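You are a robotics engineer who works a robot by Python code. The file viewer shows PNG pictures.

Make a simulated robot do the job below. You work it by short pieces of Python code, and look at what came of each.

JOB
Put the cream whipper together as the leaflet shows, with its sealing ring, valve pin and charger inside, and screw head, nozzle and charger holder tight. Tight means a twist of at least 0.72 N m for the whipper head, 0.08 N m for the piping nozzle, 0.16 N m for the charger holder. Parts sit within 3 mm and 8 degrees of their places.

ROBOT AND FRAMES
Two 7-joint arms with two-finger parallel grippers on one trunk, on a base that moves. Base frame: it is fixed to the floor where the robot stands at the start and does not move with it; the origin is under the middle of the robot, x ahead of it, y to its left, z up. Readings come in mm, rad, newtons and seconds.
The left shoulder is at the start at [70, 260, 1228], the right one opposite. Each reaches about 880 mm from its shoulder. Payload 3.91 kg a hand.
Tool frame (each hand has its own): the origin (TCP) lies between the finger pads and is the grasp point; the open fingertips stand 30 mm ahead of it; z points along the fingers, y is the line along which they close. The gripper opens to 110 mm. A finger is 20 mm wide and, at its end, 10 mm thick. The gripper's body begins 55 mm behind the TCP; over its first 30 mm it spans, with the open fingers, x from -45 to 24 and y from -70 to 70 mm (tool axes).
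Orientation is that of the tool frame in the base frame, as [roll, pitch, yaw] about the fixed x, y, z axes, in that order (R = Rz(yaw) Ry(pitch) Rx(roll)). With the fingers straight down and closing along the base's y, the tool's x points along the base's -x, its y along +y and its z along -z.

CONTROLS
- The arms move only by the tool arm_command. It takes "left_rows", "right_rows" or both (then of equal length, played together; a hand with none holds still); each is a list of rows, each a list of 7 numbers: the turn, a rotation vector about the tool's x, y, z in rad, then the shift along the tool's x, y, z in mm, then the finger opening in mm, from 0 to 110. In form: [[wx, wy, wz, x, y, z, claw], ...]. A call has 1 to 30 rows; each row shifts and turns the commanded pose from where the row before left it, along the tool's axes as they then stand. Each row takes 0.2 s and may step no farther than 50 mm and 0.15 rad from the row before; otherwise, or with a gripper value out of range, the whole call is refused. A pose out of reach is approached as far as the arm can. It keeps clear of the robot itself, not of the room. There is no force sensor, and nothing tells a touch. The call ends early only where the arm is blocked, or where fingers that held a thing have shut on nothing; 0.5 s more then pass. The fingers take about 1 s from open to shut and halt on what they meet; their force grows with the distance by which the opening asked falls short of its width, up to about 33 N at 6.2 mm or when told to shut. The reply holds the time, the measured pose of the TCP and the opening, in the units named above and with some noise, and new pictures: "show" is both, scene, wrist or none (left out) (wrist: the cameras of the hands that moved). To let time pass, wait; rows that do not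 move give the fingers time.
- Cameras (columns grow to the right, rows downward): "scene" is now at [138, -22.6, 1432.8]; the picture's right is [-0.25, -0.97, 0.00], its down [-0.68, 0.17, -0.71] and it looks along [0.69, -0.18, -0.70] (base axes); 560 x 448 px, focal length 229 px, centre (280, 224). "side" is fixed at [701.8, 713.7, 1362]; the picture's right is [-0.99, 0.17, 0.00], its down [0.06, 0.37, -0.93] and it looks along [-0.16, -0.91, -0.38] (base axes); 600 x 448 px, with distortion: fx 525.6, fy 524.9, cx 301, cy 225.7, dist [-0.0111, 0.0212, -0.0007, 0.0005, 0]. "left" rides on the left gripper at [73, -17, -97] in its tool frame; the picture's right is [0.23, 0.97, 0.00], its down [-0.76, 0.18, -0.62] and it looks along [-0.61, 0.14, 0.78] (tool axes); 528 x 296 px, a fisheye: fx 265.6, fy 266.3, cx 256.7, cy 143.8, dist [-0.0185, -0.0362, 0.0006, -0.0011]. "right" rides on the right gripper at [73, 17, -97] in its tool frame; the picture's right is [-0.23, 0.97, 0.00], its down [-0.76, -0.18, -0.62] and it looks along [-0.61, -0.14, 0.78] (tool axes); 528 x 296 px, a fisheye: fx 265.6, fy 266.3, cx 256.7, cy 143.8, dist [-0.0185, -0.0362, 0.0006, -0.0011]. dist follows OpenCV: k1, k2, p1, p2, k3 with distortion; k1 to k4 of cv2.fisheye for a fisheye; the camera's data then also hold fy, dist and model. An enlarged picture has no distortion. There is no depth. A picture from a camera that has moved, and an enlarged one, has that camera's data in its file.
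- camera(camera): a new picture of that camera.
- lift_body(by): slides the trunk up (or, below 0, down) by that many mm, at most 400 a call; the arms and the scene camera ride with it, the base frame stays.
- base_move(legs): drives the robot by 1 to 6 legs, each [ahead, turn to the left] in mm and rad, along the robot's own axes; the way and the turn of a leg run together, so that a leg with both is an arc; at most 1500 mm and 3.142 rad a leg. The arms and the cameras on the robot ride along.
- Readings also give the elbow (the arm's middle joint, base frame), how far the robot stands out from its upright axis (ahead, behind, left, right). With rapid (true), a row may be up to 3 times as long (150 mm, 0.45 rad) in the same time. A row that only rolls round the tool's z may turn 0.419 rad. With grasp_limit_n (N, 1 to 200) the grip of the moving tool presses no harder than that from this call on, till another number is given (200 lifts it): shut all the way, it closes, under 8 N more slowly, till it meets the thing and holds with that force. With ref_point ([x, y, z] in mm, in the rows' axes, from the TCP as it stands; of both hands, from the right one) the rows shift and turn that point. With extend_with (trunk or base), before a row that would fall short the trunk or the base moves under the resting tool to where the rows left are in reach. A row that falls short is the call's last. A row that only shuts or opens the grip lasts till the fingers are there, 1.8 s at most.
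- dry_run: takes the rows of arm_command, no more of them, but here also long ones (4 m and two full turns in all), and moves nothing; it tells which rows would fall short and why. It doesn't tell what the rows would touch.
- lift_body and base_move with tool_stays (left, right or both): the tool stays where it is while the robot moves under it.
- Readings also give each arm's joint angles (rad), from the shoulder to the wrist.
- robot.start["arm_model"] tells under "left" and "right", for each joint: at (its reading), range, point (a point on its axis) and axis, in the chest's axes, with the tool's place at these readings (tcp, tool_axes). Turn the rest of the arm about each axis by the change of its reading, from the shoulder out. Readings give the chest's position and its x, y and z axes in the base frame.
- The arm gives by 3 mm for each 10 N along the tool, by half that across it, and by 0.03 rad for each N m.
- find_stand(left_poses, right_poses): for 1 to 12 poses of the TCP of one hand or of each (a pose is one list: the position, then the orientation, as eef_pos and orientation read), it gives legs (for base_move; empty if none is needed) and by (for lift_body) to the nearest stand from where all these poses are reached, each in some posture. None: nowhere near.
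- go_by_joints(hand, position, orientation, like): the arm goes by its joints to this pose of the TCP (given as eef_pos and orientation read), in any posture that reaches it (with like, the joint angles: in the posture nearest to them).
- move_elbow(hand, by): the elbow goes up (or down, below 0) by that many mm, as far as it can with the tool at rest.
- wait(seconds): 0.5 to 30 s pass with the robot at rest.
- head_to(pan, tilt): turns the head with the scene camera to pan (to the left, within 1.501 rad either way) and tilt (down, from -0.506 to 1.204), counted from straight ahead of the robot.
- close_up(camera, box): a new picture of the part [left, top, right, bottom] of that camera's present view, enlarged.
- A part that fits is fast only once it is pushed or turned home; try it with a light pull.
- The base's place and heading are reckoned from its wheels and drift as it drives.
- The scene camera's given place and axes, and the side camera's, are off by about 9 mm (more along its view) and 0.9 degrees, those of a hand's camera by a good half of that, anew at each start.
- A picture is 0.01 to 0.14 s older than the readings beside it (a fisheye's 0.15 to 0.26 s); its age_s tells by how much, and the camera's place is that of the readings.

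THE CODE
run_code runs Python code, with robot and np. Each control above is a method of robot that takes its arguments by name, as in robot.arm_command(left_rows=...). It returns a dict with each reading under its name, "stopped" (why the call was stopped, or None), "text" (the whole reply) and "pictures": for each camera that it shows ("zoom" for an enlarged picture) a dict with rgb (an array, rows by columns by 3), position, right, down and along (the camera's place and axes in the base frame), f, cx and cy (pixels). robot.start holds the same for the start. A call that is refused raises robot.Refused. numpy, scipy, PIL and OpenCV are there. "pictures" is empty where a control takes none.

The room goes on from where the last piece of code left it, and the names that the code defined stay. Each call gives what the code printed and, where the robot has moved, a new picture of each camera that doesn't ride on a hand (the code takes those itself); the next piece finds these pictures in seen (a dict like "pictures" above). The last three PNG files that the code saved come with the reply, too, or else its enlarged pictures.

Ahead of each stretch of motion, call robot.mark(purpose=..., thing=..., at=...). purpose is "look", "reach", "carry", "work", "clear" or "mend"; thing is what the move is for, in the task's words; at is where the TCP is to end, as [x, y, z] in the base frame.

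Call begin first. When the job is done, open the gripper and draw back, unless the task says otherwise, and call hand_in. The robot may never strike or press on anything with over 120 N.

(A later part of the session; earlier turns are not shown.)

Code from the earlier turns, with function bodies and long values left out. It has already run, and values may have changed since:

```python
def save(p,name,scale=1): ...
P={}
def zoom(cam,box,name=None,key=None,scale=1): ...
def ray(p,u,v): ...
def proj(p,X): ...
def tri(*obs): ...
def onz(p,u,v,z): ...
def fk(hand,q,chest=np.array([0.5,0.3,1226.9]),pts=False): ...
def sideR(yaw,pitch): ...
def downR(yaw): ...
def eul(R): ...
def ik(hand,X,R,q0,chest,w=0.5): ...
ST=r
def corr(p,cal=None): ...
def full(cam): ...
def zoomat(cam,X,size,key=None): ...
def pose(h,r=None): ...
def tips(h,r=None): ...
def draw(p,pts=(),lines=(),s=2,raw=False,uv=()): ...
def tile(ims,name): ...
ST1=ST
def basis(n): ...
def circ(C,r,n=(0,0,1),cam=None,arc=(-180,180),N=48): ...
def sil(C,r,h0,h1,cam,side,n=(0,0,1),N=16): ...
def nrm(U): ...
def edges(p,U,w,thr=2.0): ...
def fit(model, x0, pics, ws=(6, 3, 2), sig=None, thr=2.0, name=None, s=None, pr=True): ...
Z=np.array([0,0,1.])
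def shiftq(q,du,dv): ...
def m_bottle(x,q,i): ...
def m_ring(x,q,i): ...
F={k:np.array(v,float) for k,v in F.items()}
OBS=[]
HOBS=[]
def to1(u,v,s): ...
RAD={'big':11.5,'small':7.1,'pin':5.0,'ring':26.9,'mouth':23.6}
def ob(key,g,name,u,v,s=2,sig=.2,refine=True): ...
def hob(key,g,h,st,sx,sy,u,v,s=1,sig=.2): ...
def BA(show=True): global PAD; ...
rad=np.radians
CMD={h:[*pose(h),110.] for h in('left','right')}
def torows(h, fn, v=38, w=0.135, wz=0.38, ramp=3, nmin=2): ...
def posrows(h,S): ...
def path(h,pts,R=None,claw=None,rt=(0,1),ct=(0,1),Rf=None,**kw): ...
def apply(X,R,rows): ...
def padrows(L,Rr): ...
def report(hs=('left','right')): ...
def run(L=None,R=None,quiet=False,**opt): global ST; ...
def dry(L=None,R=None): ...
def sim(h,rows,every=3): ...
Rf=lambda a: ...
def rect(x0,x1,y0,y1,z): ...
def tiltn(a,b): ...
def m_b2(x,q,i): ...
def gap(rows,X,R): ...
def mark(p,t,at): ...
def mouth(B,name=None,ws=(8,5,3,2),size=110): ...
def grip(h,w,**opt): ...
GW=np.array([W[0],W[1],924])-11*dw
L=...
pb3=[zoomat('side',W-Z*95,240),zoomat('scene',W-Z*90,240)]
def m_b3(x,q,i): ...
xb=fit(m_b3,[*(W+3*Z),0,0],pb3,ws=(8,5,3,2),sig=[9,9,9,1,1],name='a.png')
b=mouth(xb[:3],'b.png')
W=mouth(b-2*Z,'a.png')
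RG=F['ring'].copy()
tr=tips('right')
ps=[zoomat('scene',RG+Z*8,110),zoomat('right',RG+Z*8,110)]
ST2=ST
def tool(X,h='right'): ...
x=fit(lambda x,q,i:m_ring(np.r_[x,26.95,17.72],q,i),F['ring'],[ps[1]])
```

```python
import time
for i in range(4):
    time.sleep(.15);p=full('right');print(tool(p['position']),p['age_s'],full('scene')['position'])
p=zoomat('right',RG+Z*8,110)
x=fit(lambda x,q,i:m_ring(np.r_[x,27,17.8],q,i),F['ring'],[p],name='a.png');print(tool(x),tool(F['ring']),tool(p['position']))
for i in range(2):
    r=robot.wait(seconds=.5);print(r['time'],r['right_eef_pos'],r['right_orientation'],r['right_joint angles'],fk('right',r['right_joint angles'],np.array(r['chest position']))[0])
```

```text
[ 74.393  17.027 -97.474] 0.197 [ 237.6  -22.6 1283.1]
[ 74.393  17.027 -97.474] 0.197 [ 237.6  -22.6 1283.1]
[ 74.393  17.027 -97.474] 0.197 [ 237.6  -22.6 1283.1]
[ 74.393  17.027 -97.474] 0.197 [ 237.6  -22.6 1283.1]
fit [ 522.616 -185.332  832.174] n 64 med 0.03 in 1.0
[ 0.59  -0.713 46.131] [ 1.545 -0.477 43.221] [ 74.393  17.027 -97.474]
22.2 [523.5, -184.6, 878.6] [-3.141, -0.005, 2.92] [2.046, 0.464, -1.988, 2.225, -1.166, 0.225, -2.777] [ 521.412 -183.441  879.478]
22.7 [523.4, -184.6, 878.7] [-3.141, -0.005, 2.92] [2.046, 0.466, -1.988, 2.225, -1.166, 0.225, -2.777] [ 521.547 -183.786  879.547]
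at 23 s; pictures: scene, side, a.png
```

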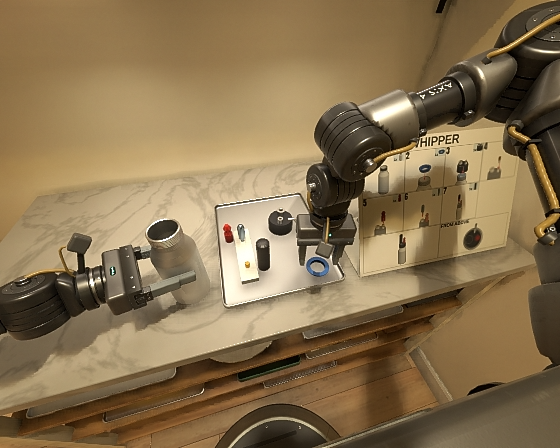

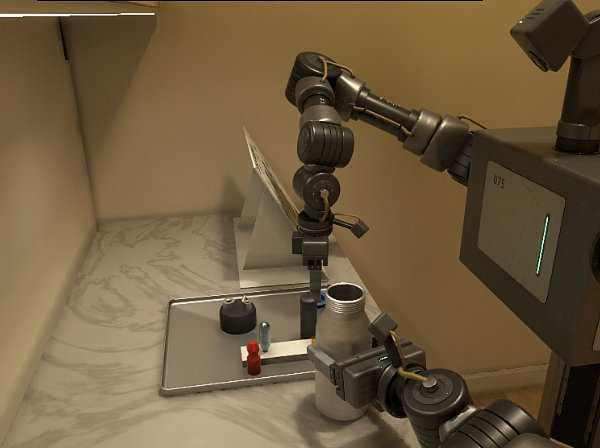

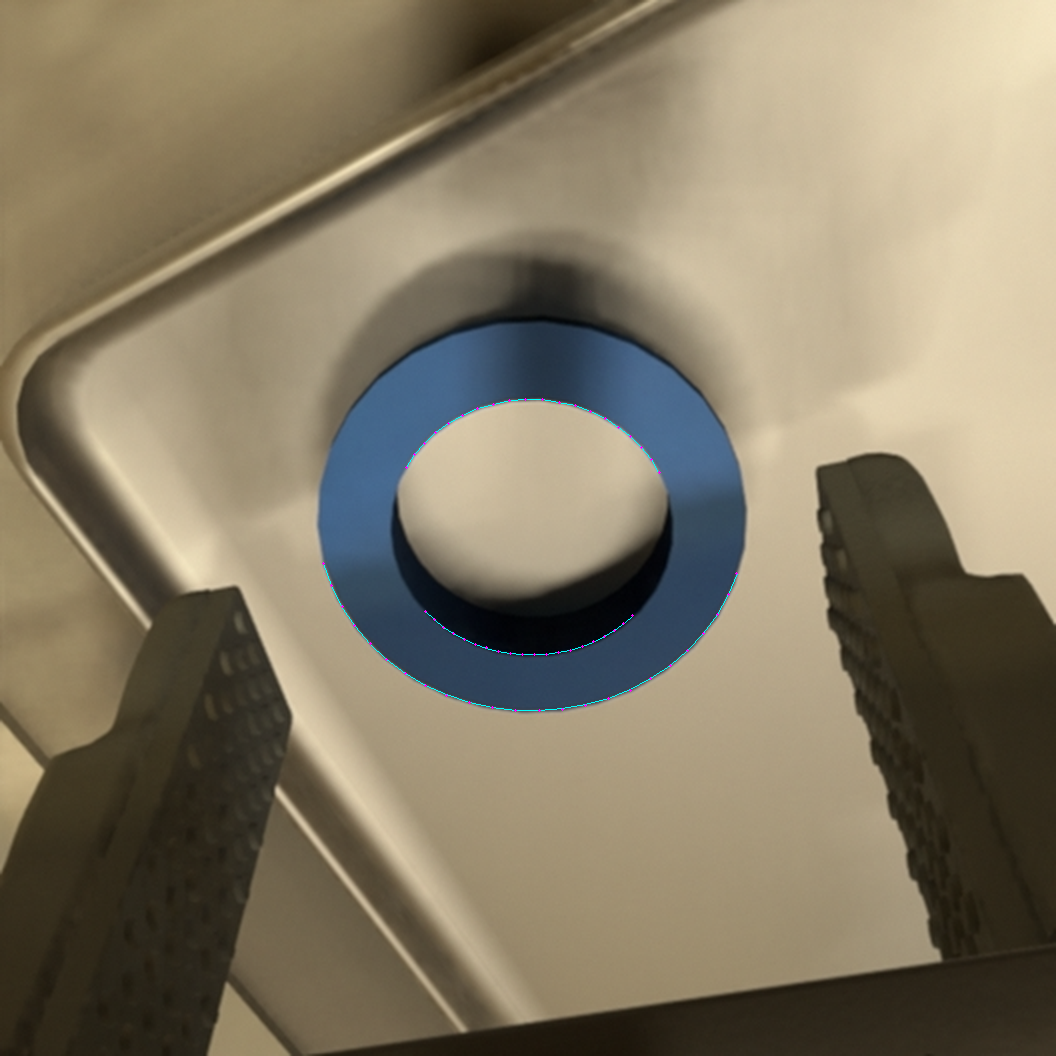

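```python
ST=r
p=zoomat('right',RG+Z*8,110)
x=fit(lambda x,q,i:m_ring(np.r_[x,27,17.8],q,i),F['ring'],[p]);print(tool(x),tool(F['ring']),tool(p['position']))
T,R=pose('right');print(R.T@p['along'],R.T@p['right'],p['f'],p['cx'],p['cy'])
save(p,'a.png')
```

```text
fit [ 521.953 -185.211  834.311] n 64 med 0.01 in 1.0
[ 1.055 -0.888 44.395] [ 1.326 -0.617 43.619] [ 74.49   17.2   -97.439]
[-0.607 -0.143  0.781] [-0.227  0.974  0.003] 658.3 264.5 392.0
at 23 s; pictures: a.png
```

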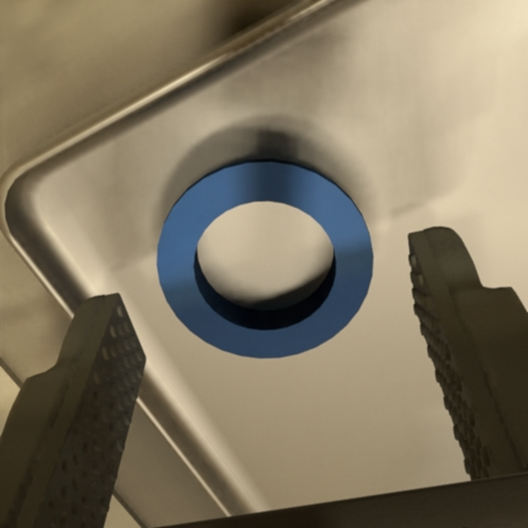

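```python
def nomcam(h):
    s=1 if h=='right' else -1
    pos=np.array([73.,17*s,-97]);al=-pos/np.linalg.norm(pos);ri=np.array([-17*s,73.,0]);ri/=np.linalg.norm(ri);return pos,np.stack([ri,np.cross(al,ri),al],1)
def tie(p,st):
    h=p['cam']
    if h in('left','right'):
        T,R=pose(h,st);pos,Rc=nomcam(h);p['position']=T+R@pos;p['right'],p['down'],p['along']=(R@Rc).T
    return p
_zoomat=zoomat;_full=full
def full(cam): return tie(_full(cam),ST)
def zoomat(cam,X,size,key=None): return tie(_zoomat(cam,X,size,key),ST)
OBS[:]=[o for o in OBS if not(o[0]['cam']=='right' and o[1]==2)]
for o in OBS+HOBS:
    if o[1] is not None: tie(o[0],{0:robot.start,1:ST1,2:ST2}[o[1]])
tie(p,ST);ob(p,2,'ring',265.5,265,1)
BA()
x=fit(lambda x,q,i:m_ring(np.r_[x,27,17.8],q,i),F['ring'],[p]);print(tool(x),tool(F['ring']))
def err(h='right'):
    T,R=pose(h);return T-CMD[h][0]
def aim(local,target,h='right'):
    # commanded TCP that brings tool point `local` to `target`, orientation as now
    T,R=pose(h);return CMD[h][0]+np.asarray(target)-(T+R@np.asarray(local,float))
RG=F['ring'].copy()
tg=aim([0,0,24.8],RG);print(tg)
mark('reach','sealing ring',RG+Z*25)
run(R=path('right',[tg],v=9,ramp=2))
tr=tips('right')
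ps=[zoomat('scene',RG+Z*4,100),zoomat('right',RG+Z*4,100)]
tile([draw(p,tr,[circ(RG,27)],s=1.5) for p in ps],'b.png');print(tool(RG))
```

```text
ring [-0.259  1.019 26.549 17.471]
scene [-3.185  2.204 -1.088] [ 0.372 -0.064 -0.705]
side [-2.513  1.927  0.134] [ 0.262 -0.039  0.352]
left [ 1.762 -1.025 -1.667] [-0.939  0.193  0.176]
right [-0.514  1.117 -6.697] [-0.627 -0.076 -0.406]
big [ 694.994 -138.311  873.751]
c1 [521.298  -5.005 837.071]
c2 [521.775 -44.809 837.137]
c3 [681.15  -42.396 837.091]
c4 [680.66   -2.861 837.049]
mouth [ 894.266  -66.488 1009.169]
mouth2 [ 540.501  103.962 1008.634]
noz [663.204  10.309 879.191]
pin [556.471 -24.282 852.508]
ring [ 521.947 -185.035  834.649]
small [ 661.706 -128.171  873.755]
('left', 0) [-0.072  0.062 -0.002] [ 0.21  -0.264 -0.012]
('left', 1) [-0.065 -0.282  0.698] [-0.097 -0.001  0.001]
('right', 0) [ 0.182  0.016 -0.507] [-0.126  0.314  0.08 ]
('right', 1) [ 0.112  0.177 -0.117] [ 0.141 -0.856 -0.15 ]
('right', 2) [-0.177 -0.027  0.012] [ 0.183 -0.238  0.292]
('scene', 0) [-0.037 -0.057  0.05 ] [-0.183  0.15  -0.078]
('scene', 1) [-0.086  0.092 -0.009] [ 0.045 -0.141  0.171]
('scene', 2) [ 0.109  0.012 -0.057] [ 0.058 -0.053 -0.01 ]
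[ 9.754  0.504 30.026] [-0.593 -0.174 -0.001]
rms 0.6851264631204906
  out left 0 noz [-1.408  5.776]
fit [ 522.753 -185.42   833.241] n 64 med 0.02 in 1.0
[ 0.224 -0.915 45.461] [ 1.102 -0.718 44.058]
[ 520.593 -185.476  860.662]
right [ 521.5 -185.5  860.1] err [ 0.907 -0.024 -0.562] roterr(mrad) [-1.2  6.4  5.3] w 65.2 q [2.004, 0.463, -2.004, 2.227, -1.159, 0.175, -2.775] elbow [493.7, -401.9, 1218.5]
t 23.8 chest [98.8, 0.7, 1078.4] stopped None
[-0.486  0.618 25.447]
at 24 s; pictures: scene, side, b.png
```

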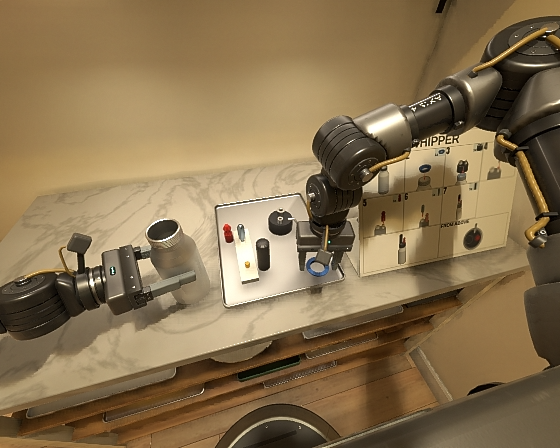

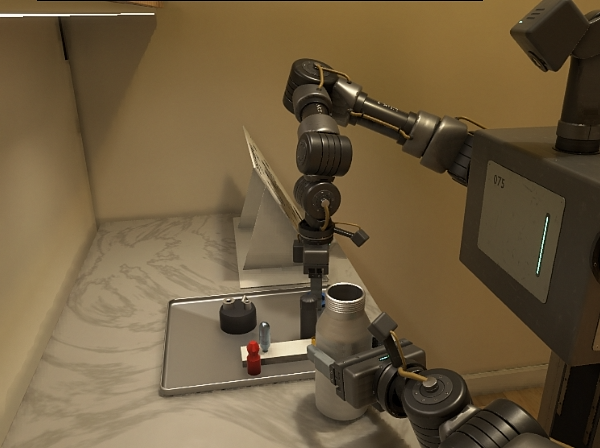

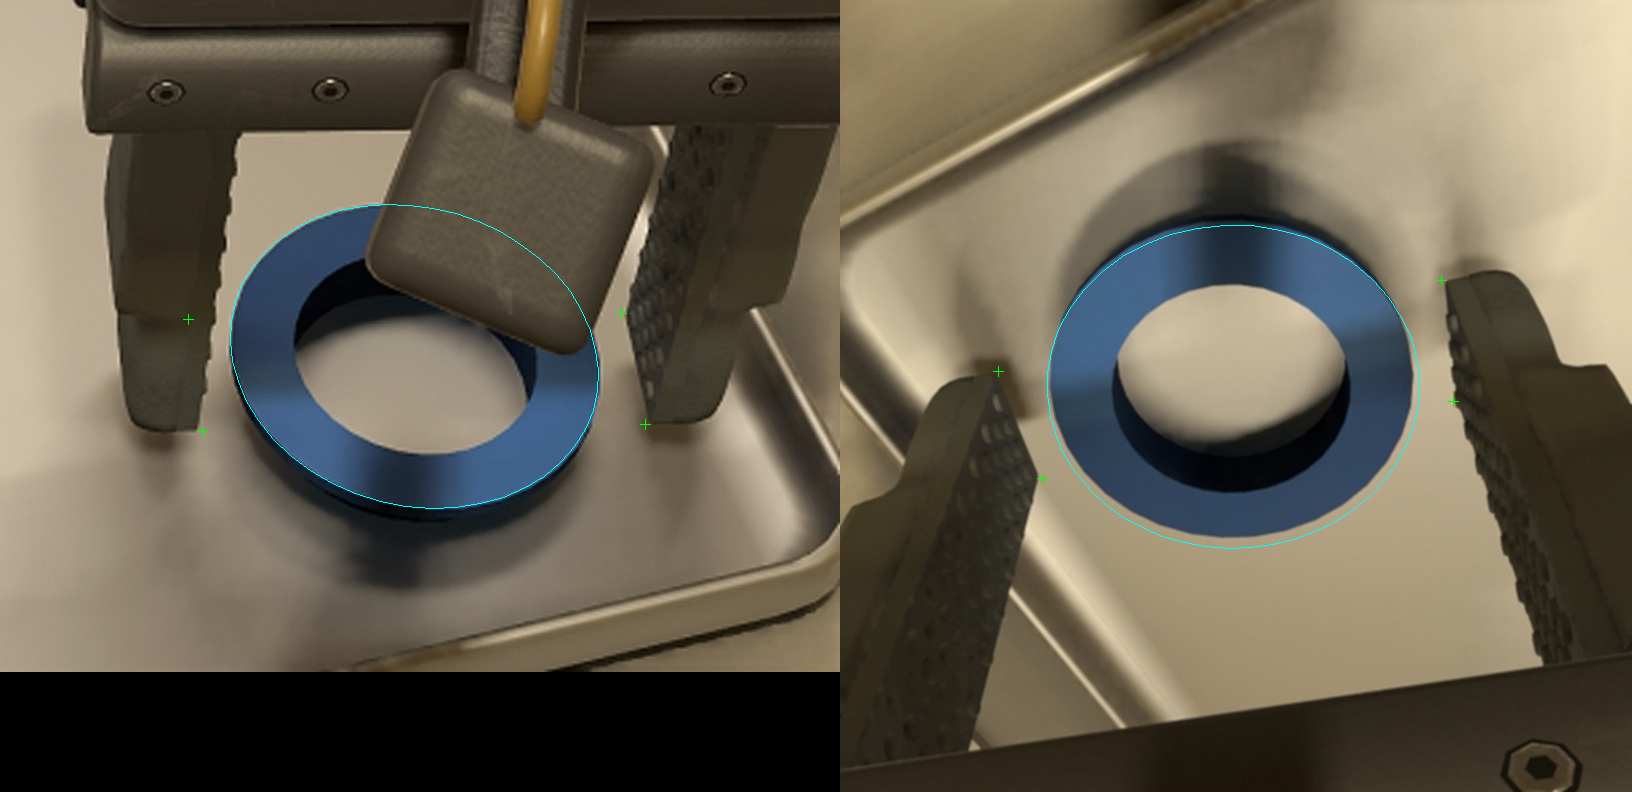

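```python
grip('right',0,grasp_limit_n=14)
ps=[zoomat('scene',RG+Z*4,100),zoomat('right',RG+Z*4,100)]
def m_ringt(x,q,i):
    C=x[:3];c=q['position'];n=tiltn(*x[3:5])
    return [circ(C,27,n,cam=c,arc=(100,260),N=24),circ(C,17.8,n,cam=c,arc=(-60,60),N=20),circ(C,17.8,n,cam=c,arc=(130,230),N=20)]
x=fit(m_ringt,[*RG,0,0],[ps[1]],name='a.png');print(tool(x[:3]))
x=fit(m_ringt,[*RG,0,0],ps,sig=[9,9,9,1,1]);print(tool(x[:3]))
```

```text
right [ 520.7 -185.5  862. ] err [ 0.107 -0.024  1.338] roterr(mrad) [-3.6  4.9 -4.7] w 52.6 q [2.004, 0.461, -2.002, 2.225, -1.161, 0.178, -2.768] elbow [493.7, -401.9, 1218.5]
t 25.1 chest [98.6, 0.7, 1078.4] stopped None
fit [ 521.404 -185.89   834.476   -0.185    0.276] n 64 med 0.04 in 1.0
[-0.885 -0.092 27.522]
fit [ 521.416 -185.849  834.509    0.034    0.289] n 108 med 0.21 in 0.74
[-0.887 -0.049 27.488]
at 25 s; pictures: scene, side, a.png
```

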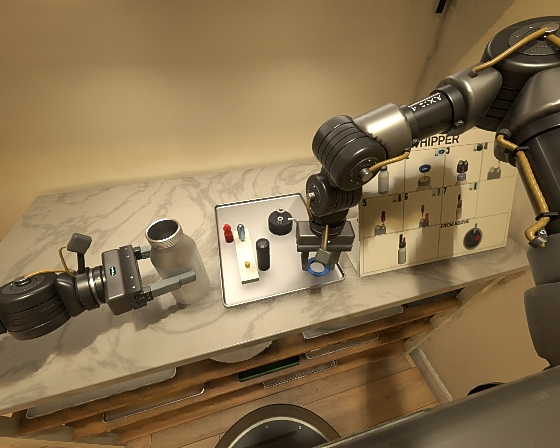

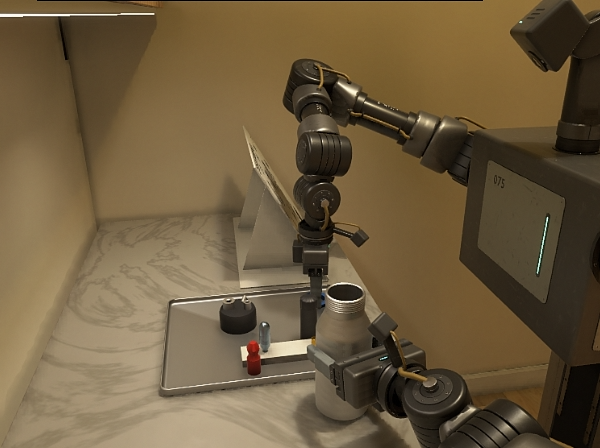

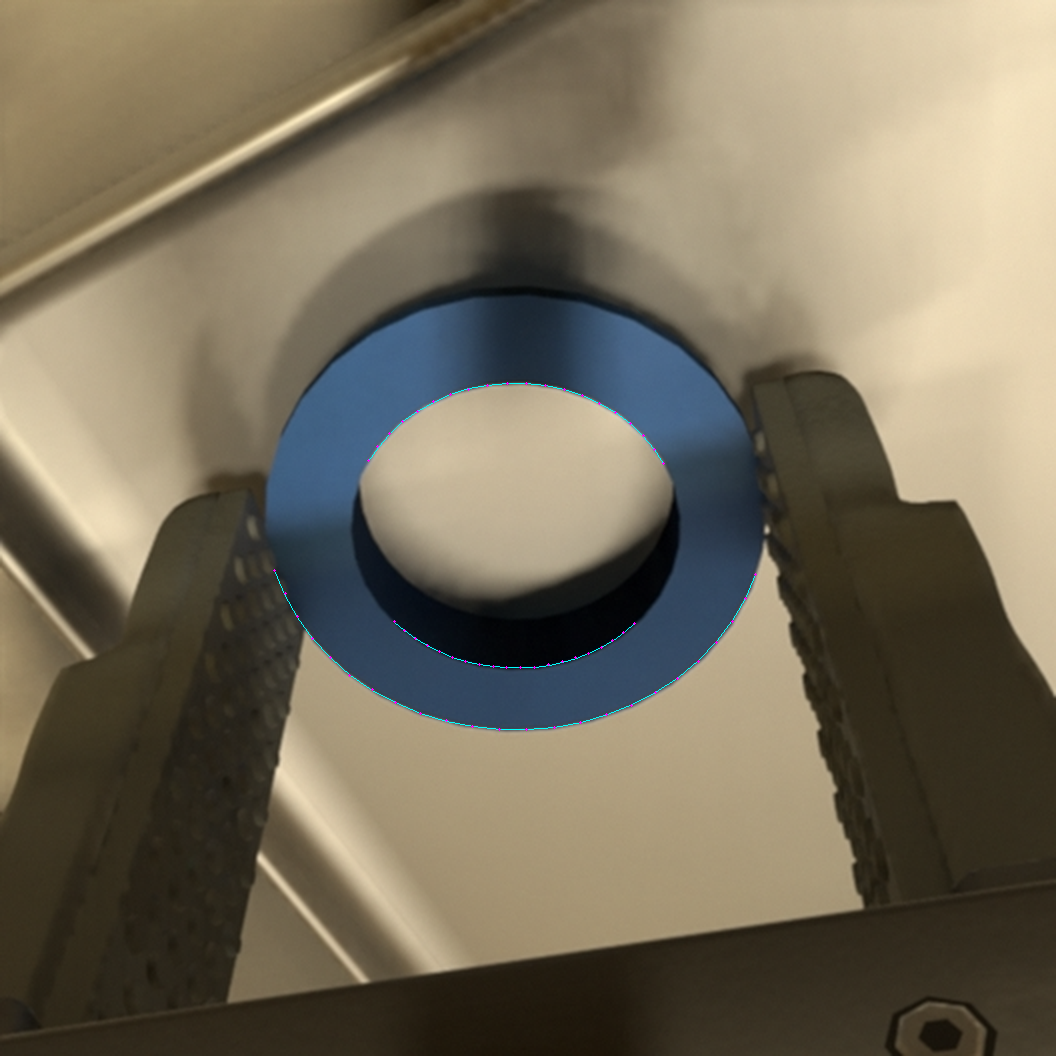

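```python
lr=tool(x[:3])
def world(l,h='right'):
    T,R=pose(h);return T+R@np.asarray(l,float)
def ring_in_hand(name=None):
    p=zoomat('right',world(lr),100);x=fit(m_ringt,[*world(lr),0,0],[p],name=name);print('ring in tool',tool(x[:3]));return x
W=F['mouth2'].copy()
mark('carry','sealing ring',W+Z*30)
X0=CMD['right'][0]
Rr=path('right',[X0+Z*40,X0+[3,30,150],[532,-20,1072],W+[-2,-25,66],W+Z*48],v=36)
dry(None,Rr);sim('right',Rr)
run(R=Rr[:1])
x=ring_in_hand()
if np.linalg.norm(tool(x[:3])-lr)<.4:
    run(R=Rr[1:]+[[0.]*7])
    x=ring_in_hand('a.png')
    tile([draw(zoomat(c,W+Z*8,100),lines=[circ(W,23.85),circ(x[:3],27)],s=1.4) for c in('side','scene')],'b.png')
```

```text
rows 15
every row is in reach
0 [ 521. -185.  872.] [ 2.03  0.47 -1.99  2.23 -1.17  0.2  -2.77] 0.0 [ 488. -406. 1222.]
3 [ 522. -176.  961.] [ 2.21  0.47 -1.9   2.19 -1.22  0.45 -2.78] 0.0 [ 455. -405. 1280.]
6 [ 526. -120. 1041.] [ 2.34  0.33 -1.82  2.01 -1.26  0.66 -2.79] 0.0 [ 438. -353. 1329.]
9 [ 532.  -24. 1072.] [ 2.37  0.08 -1.79  1.75 -1.27  0.76 -2.79] 0.0 [ 437. -259. 1347.]
12 [ 538.   77. 1075.] [ 2.39 -0.2  -1.83  1.42 -1.25  0.86 -2.83] 0.0 [ 423. -154. 1339.]
14 [ 541.  104. 1057.] [ 2.36 -0.28 -1.85  1.34 -1.24  0.85 -2.82] 0.0 [ 425. -127. 1325.]
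right [ 520.  -185.4  873.6] err [-0.593  0.076  1.69 ] roterr(mrad) [-2.1  6.7 -5.7] w 52.5 q [2.026, 0.466, -1.986, 2.231, -1.168, 0.208, -2.761] elbow [489.0, -403.3, 1220.6]
t 25.7 chest [98.4, 0.8, 1078.4] stopped None
fit [ 520.765 -185.821  845.841   -0.527   -0.005] n 64 med 0.03 in 0.97
ring in tool [-1.008 -0.134 27.754]
right [ 540.8  104.7 1055.4] err [ 0.299  0.738 -1.234] roterr(mrad) [-0.6  4.3 -1.7] w 52.5 q [2.382, -0.284, -1.887, 1.356, -1.171, 0.878, -2.787] elbow [418.6, -124.5, 1330.1]
t 29.1 chest [98.7, 0.8, 1078.3] stopped None
fit [ 541.762  104.289 1027.534   -0.639   -0.045] n 64 med 0.01 in 0.98
ring in tool [-1.142 -0.138 27.862]
at 29 s; pictures: scene, side, a.png, b.png
```

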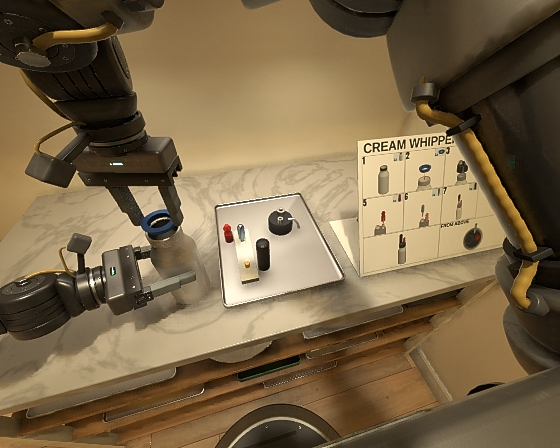

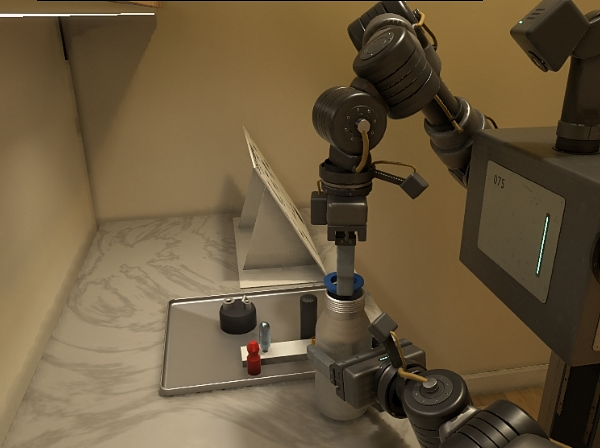

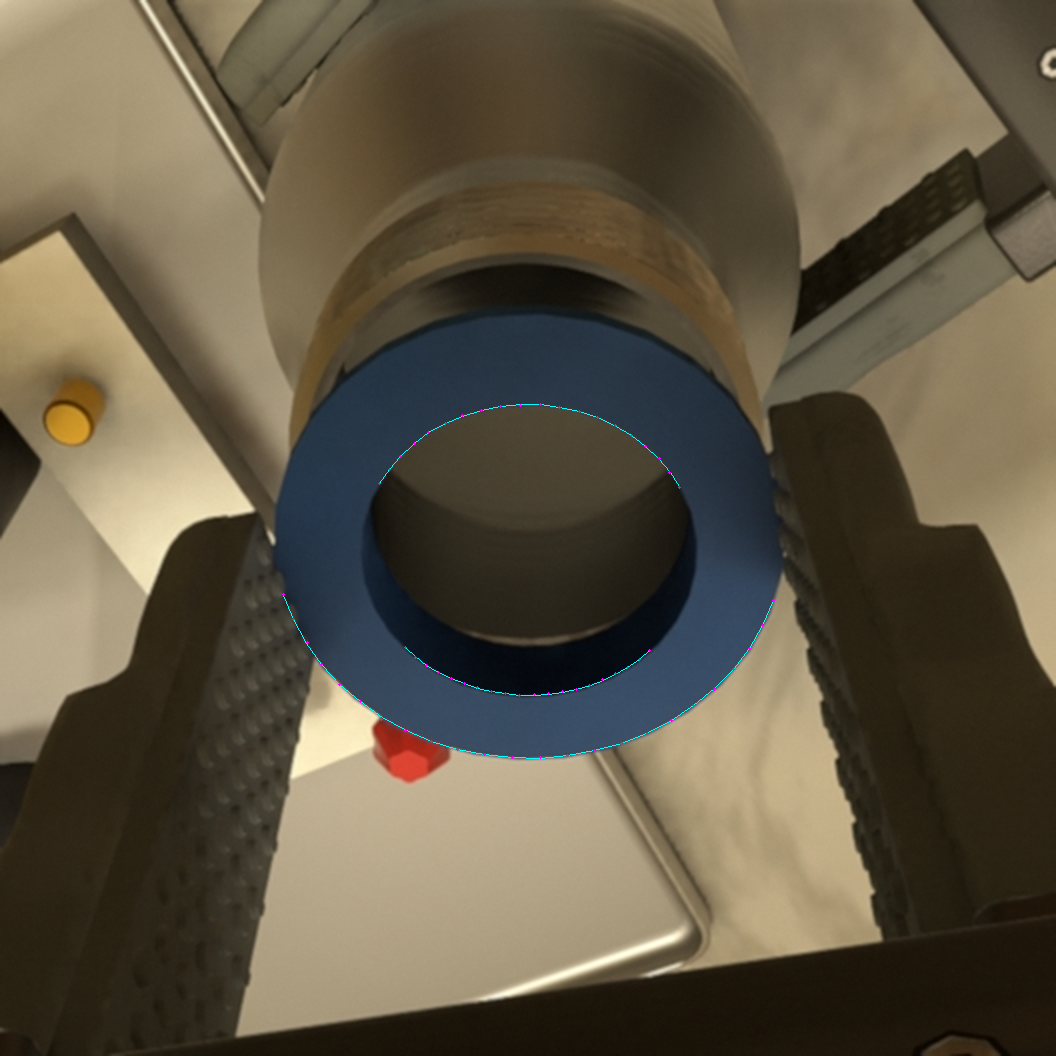

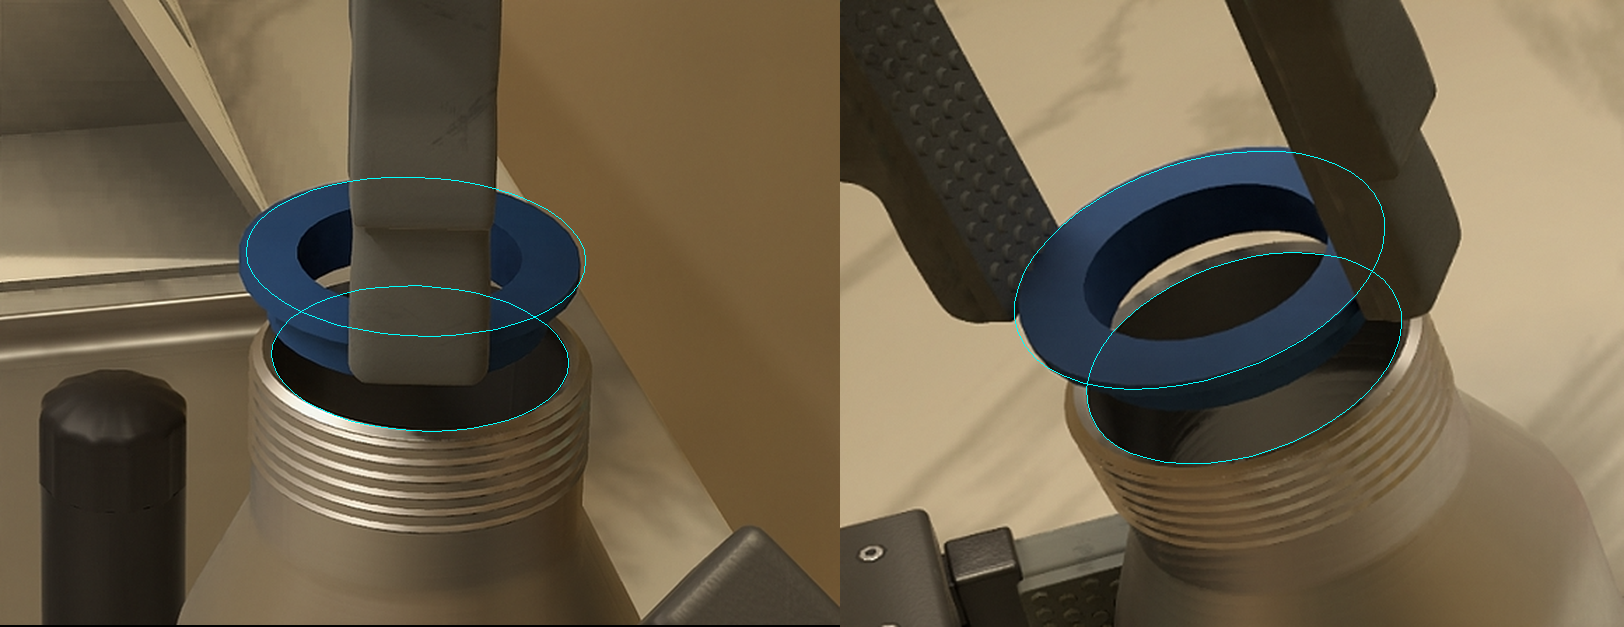

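```python
lr=tool(x[:3])
def two(X,size): return [zoomat(c,X,size) for c in('side','scene')]
def m_rm(x,q,i):
    C=x[:3];M=x[3:6];c=q['position']
    if i==0: return [circ(C,27,cam=c,arc=a,N=10) for a in((85,140),(-140,-85))]+[circ(C,17.8,cam=c,arc=a,N=10) for a in((55,120),(-135,-45))]+[circ(M,23.85,cam=c,arc=(-60,60),N=24)]
    return [circ(C,27,cam=c,arc=(165,275),N=20),circ(C,17.8,cam=c,arc=(150,320),N=24),circ(C,17.8,cam=c,arc=(-40,70),N=16),circ(M,23.85,cam=c,arc=(-65,65),N=24)]
y=fit(m_rm,[*x[:3],*W],two(W+Z*8,100),name='a.png');d=y[3:6]-y[:3];print(d)
X0=CMD['right'][0]
run(R=path('right',[X0+[d[0],d[1],-4.5]],v=4,ramp=1)+[[0.]*7])
y=fit(m_rm,[*(y[:3]+[d[0],d[1],-4.5]),*W],two(W+Z*8,100),name='b.png');d=y[3:6]-y[:3];print(d)
```

```text
fit [ 542.772  103.915 1027.492  540.264  103.498 1008.419] n 146 med 0.24 in 0.92
[ -2.507  -0.417 -19.073]
right [ 538.9  103.3 1051.5] err [ 0.907 -0.245 -0.634] roterr(mrad) [-0.6  4.3 -1.7] w 52.5 q [2.375, -0.278, -1.876, 1.377, -1.169, 0.862, -2.772] elbow [421.9, -128.7, 1329.8]
t 30.2 chest [98.6, 0.9, 1078.3] stopped None
fit [ 540.032  103.295 1023.64   540.696  103.682 1008.273] n 146 med 0.25 in 0.92
[  0.664   0.387 -15.367]
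at 30 s; pictures: scene, side, a.png, b.png
```

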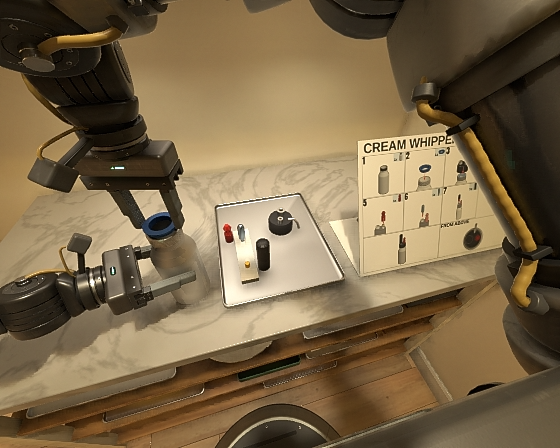

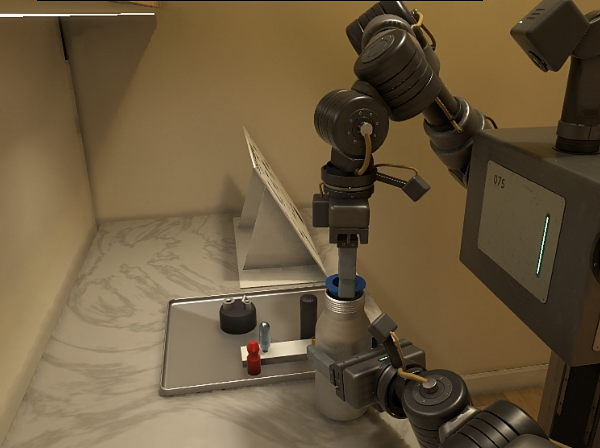

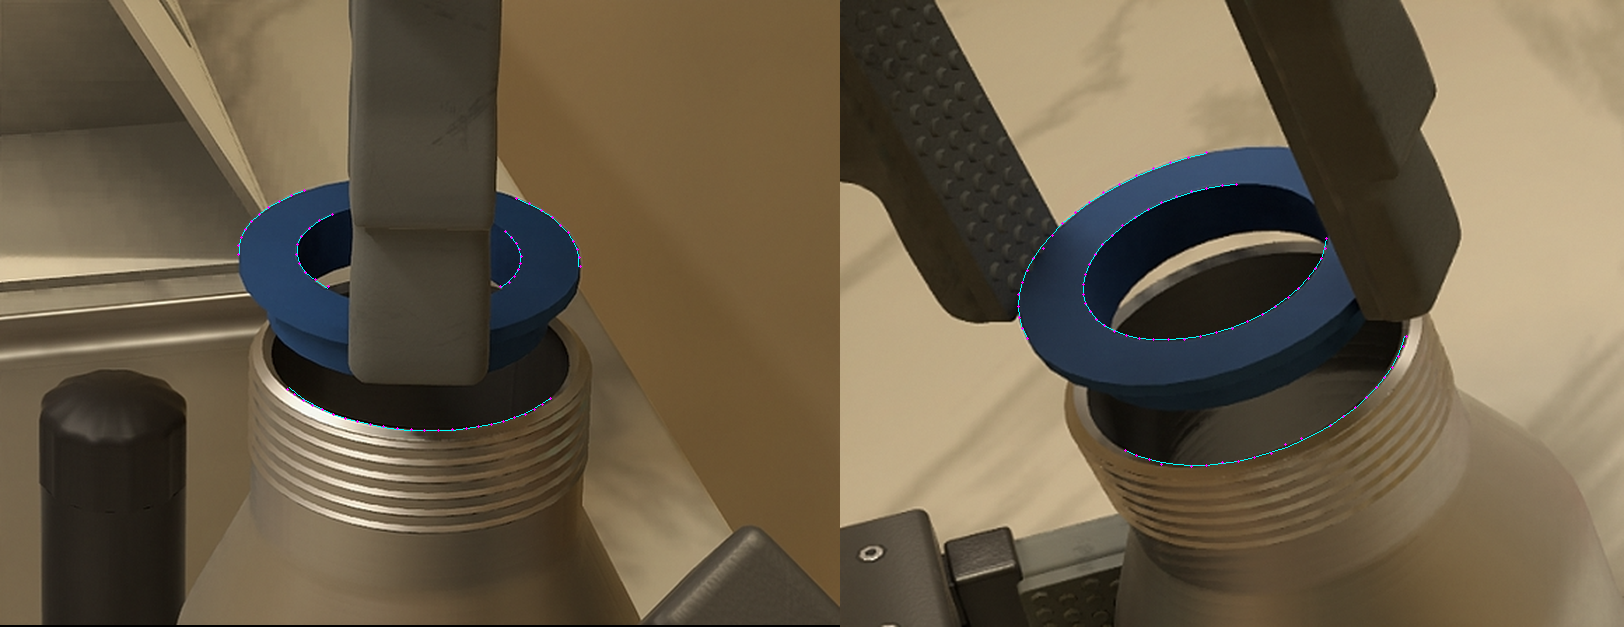

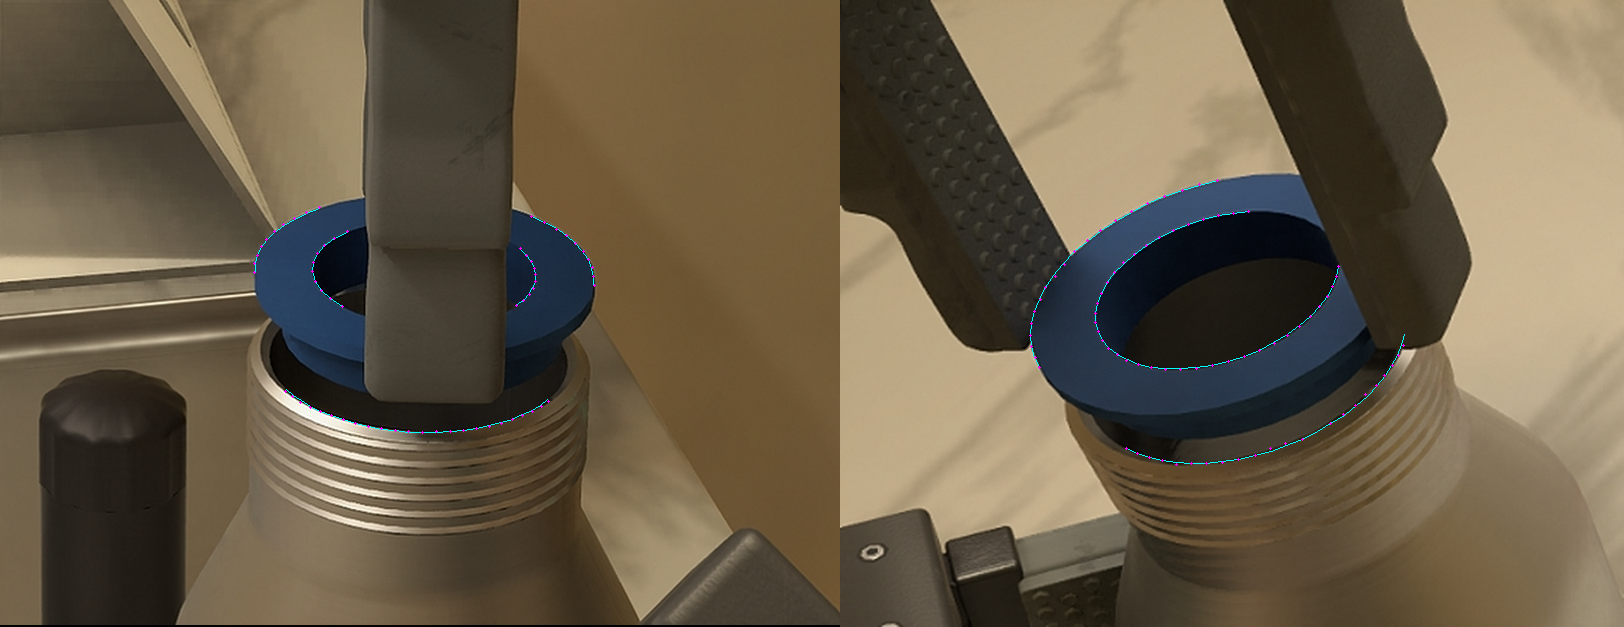

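```python
X0=CMD['right'][0]
run(R=path('right',[X0+[.6,.35,-3],X0+[.6,.35,-14.2]],v=4,ramp=1)+[[0.]*7])
def m_r2(x,q,i): return m_rm(np.r_[x[:3],W],q,i)[:-1]
y=fit(m_r2,W+Z*2.5,two(W,100),name='a.png');print(y-W)
x=ring_in_hand('b.png')
```

```text
right [ 539.7  104.8 1039.9] err [1.107 0.905 1.966] roterr(mrad) [-0.3  1.1 -4.7] w 52.5 q [2.353, -0.276, -1.873, 1.396, -1.159, 0.827, -2.751] elbow [426.6, -129.7, 1325.9]
t 31.3 chest [98.2, 0.6, 1078.5] stopped None
fit [ 540.567  104.071 1011.573] n 77 med 0.5 in 0.66
[0.066 0.109 2.939]
fit [ 540.641  104.415 1012.083   -4.936    0.198] n 64 med 0.15 in 0.95
ring in tool [-1.032 -0.142 27.816]
at 31 s; pictures: scene, side, a.png, b.png
```

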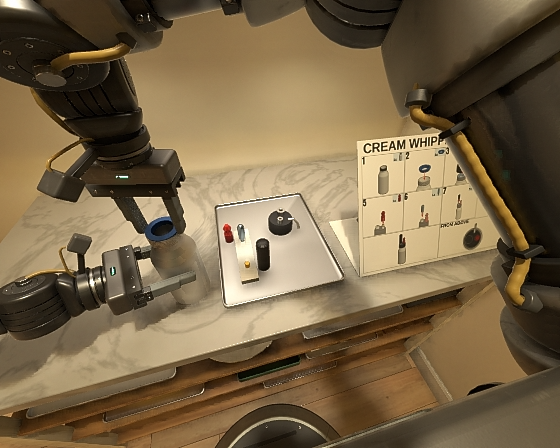

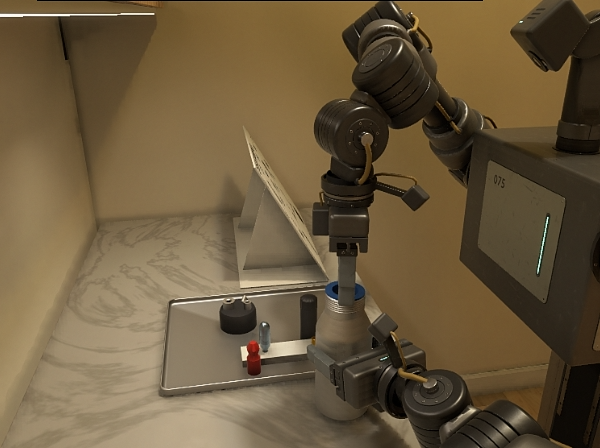

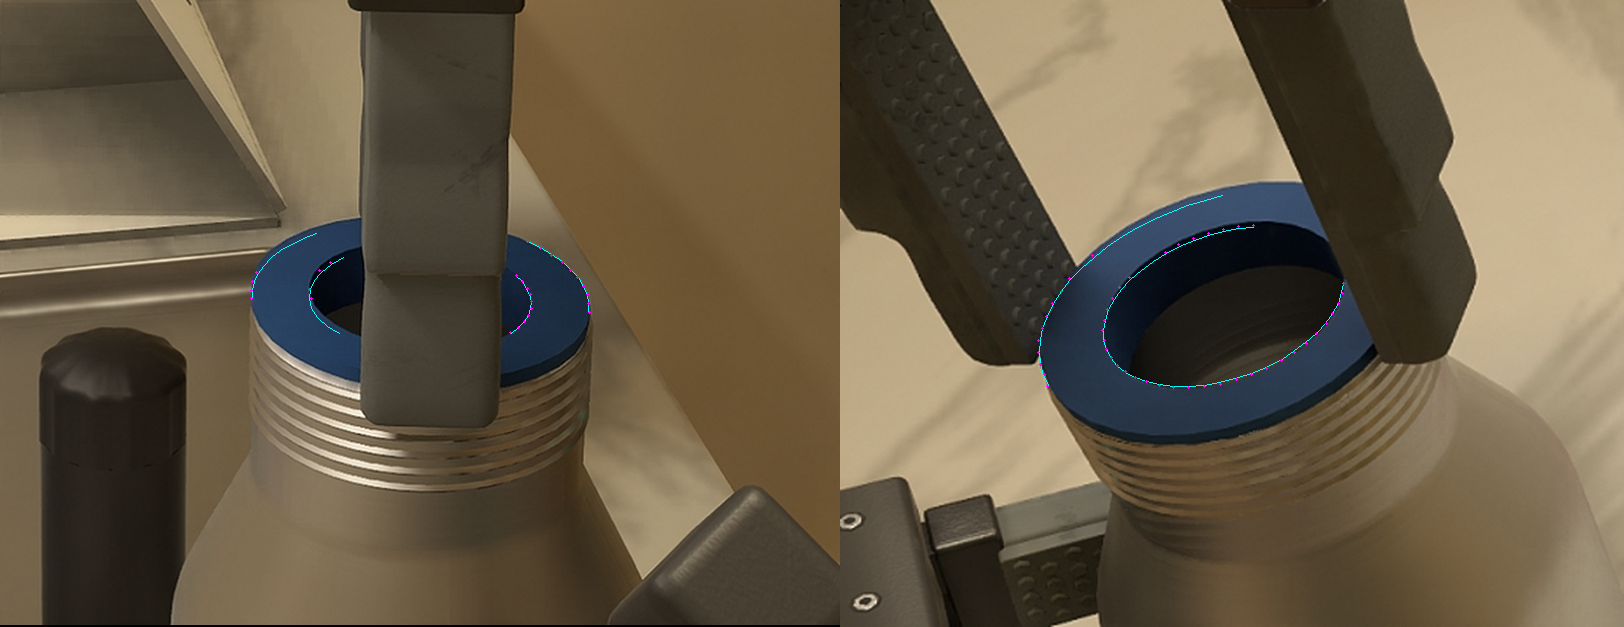

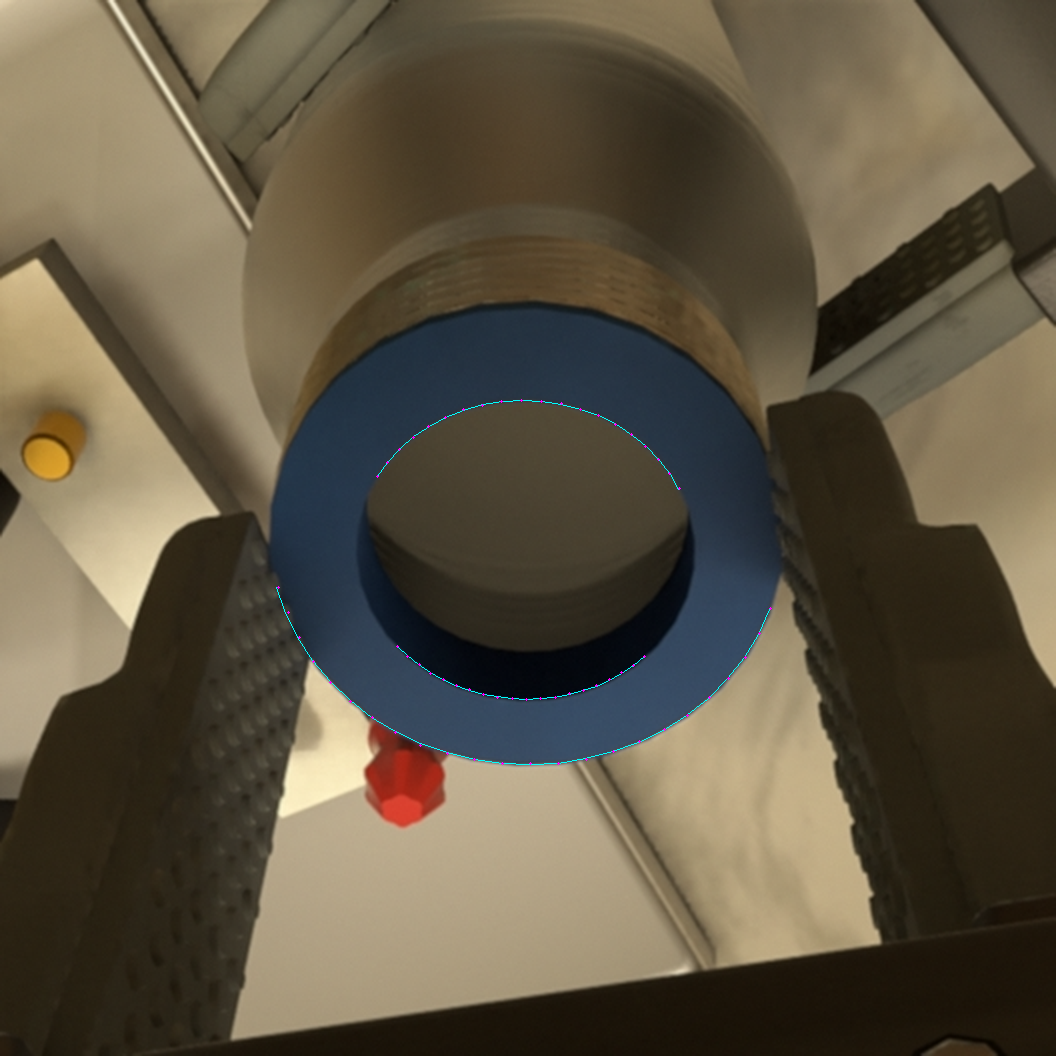

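```python
mark('clear','sealing ring',CMD['right'][0])
grip('right',70)
def m_r3(x,q,i):
    C=x[:3];c=q['position'];n=tiltn(*x[3:5])
    if i==0: return [circ(C,27,n,cam=c,arc=a,N=10) for a in((85,140),(-140,-85))]+[circ(C,17.8,n,cam=c,arc=a,N=10) for a in((55,120),(-125,-55))]
    return [circ(C,27,n,cam=c,arc=(165,275),N=20),circ(C,17.8,n,cam=c,arc=(150,320),N=24),circ(C,17.8,n,cam=c,arc=(-40,70),N=16)]
y=fit(m_r3,[*(W+Z*2.5),0,0],two(W,100),name='a.png');print(y[:3]-W)
H0=(F['big']+F['small'])/2
def m_head(x,q,i):
    c=q['position'];C=x[:3] # centre of the top face
    return [circ(C,x[3],cam=c,arc=(-70,70),N=20)]+[sil(C,x[4],-8,-x[5]+3,c,s) for s in(1,-1)]+[circ(C-Z*x[5],x[4],cam=c,arc=(-70,45),N=20)]
ph=two(H0-Z*20,125)
xh=fit(m_head,[H0[0],H0[1],860,30.5,33,36],ph,ws=(10,6,3,2),name='b.png')
print(F['big']-xh[:3],F['small']-xh[:3])
```

```text
right [ 539.3  105.  1036.6] err [ 0.707  1.105 -1.334] roterr(mrad) [ 0.4 -1.1 -2.7] w 69.9 q [2.346, -0.276, -1.873, 1.403, -1.155, 0.819, -2.744] elbow [428.8, -130.2, 1318.1]
t 31.9 chest [98.7, 0.9, 1078.2] stopped None
fit [ 540.907  103.798 1011.106   -0.197    0.046] n 100 med 0.19 in 0.93
[ 0.406 -0.165  2.472]
fit [ 679.738 -133.911  859.605   31.476   33.822   35.95 ] n 144 med 0.03 in 1.0
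[15.255 -4.4   14.146] [-18.032   5.74   14.151]
at 32 s; pictures: scene, side, a.png, b.png
```

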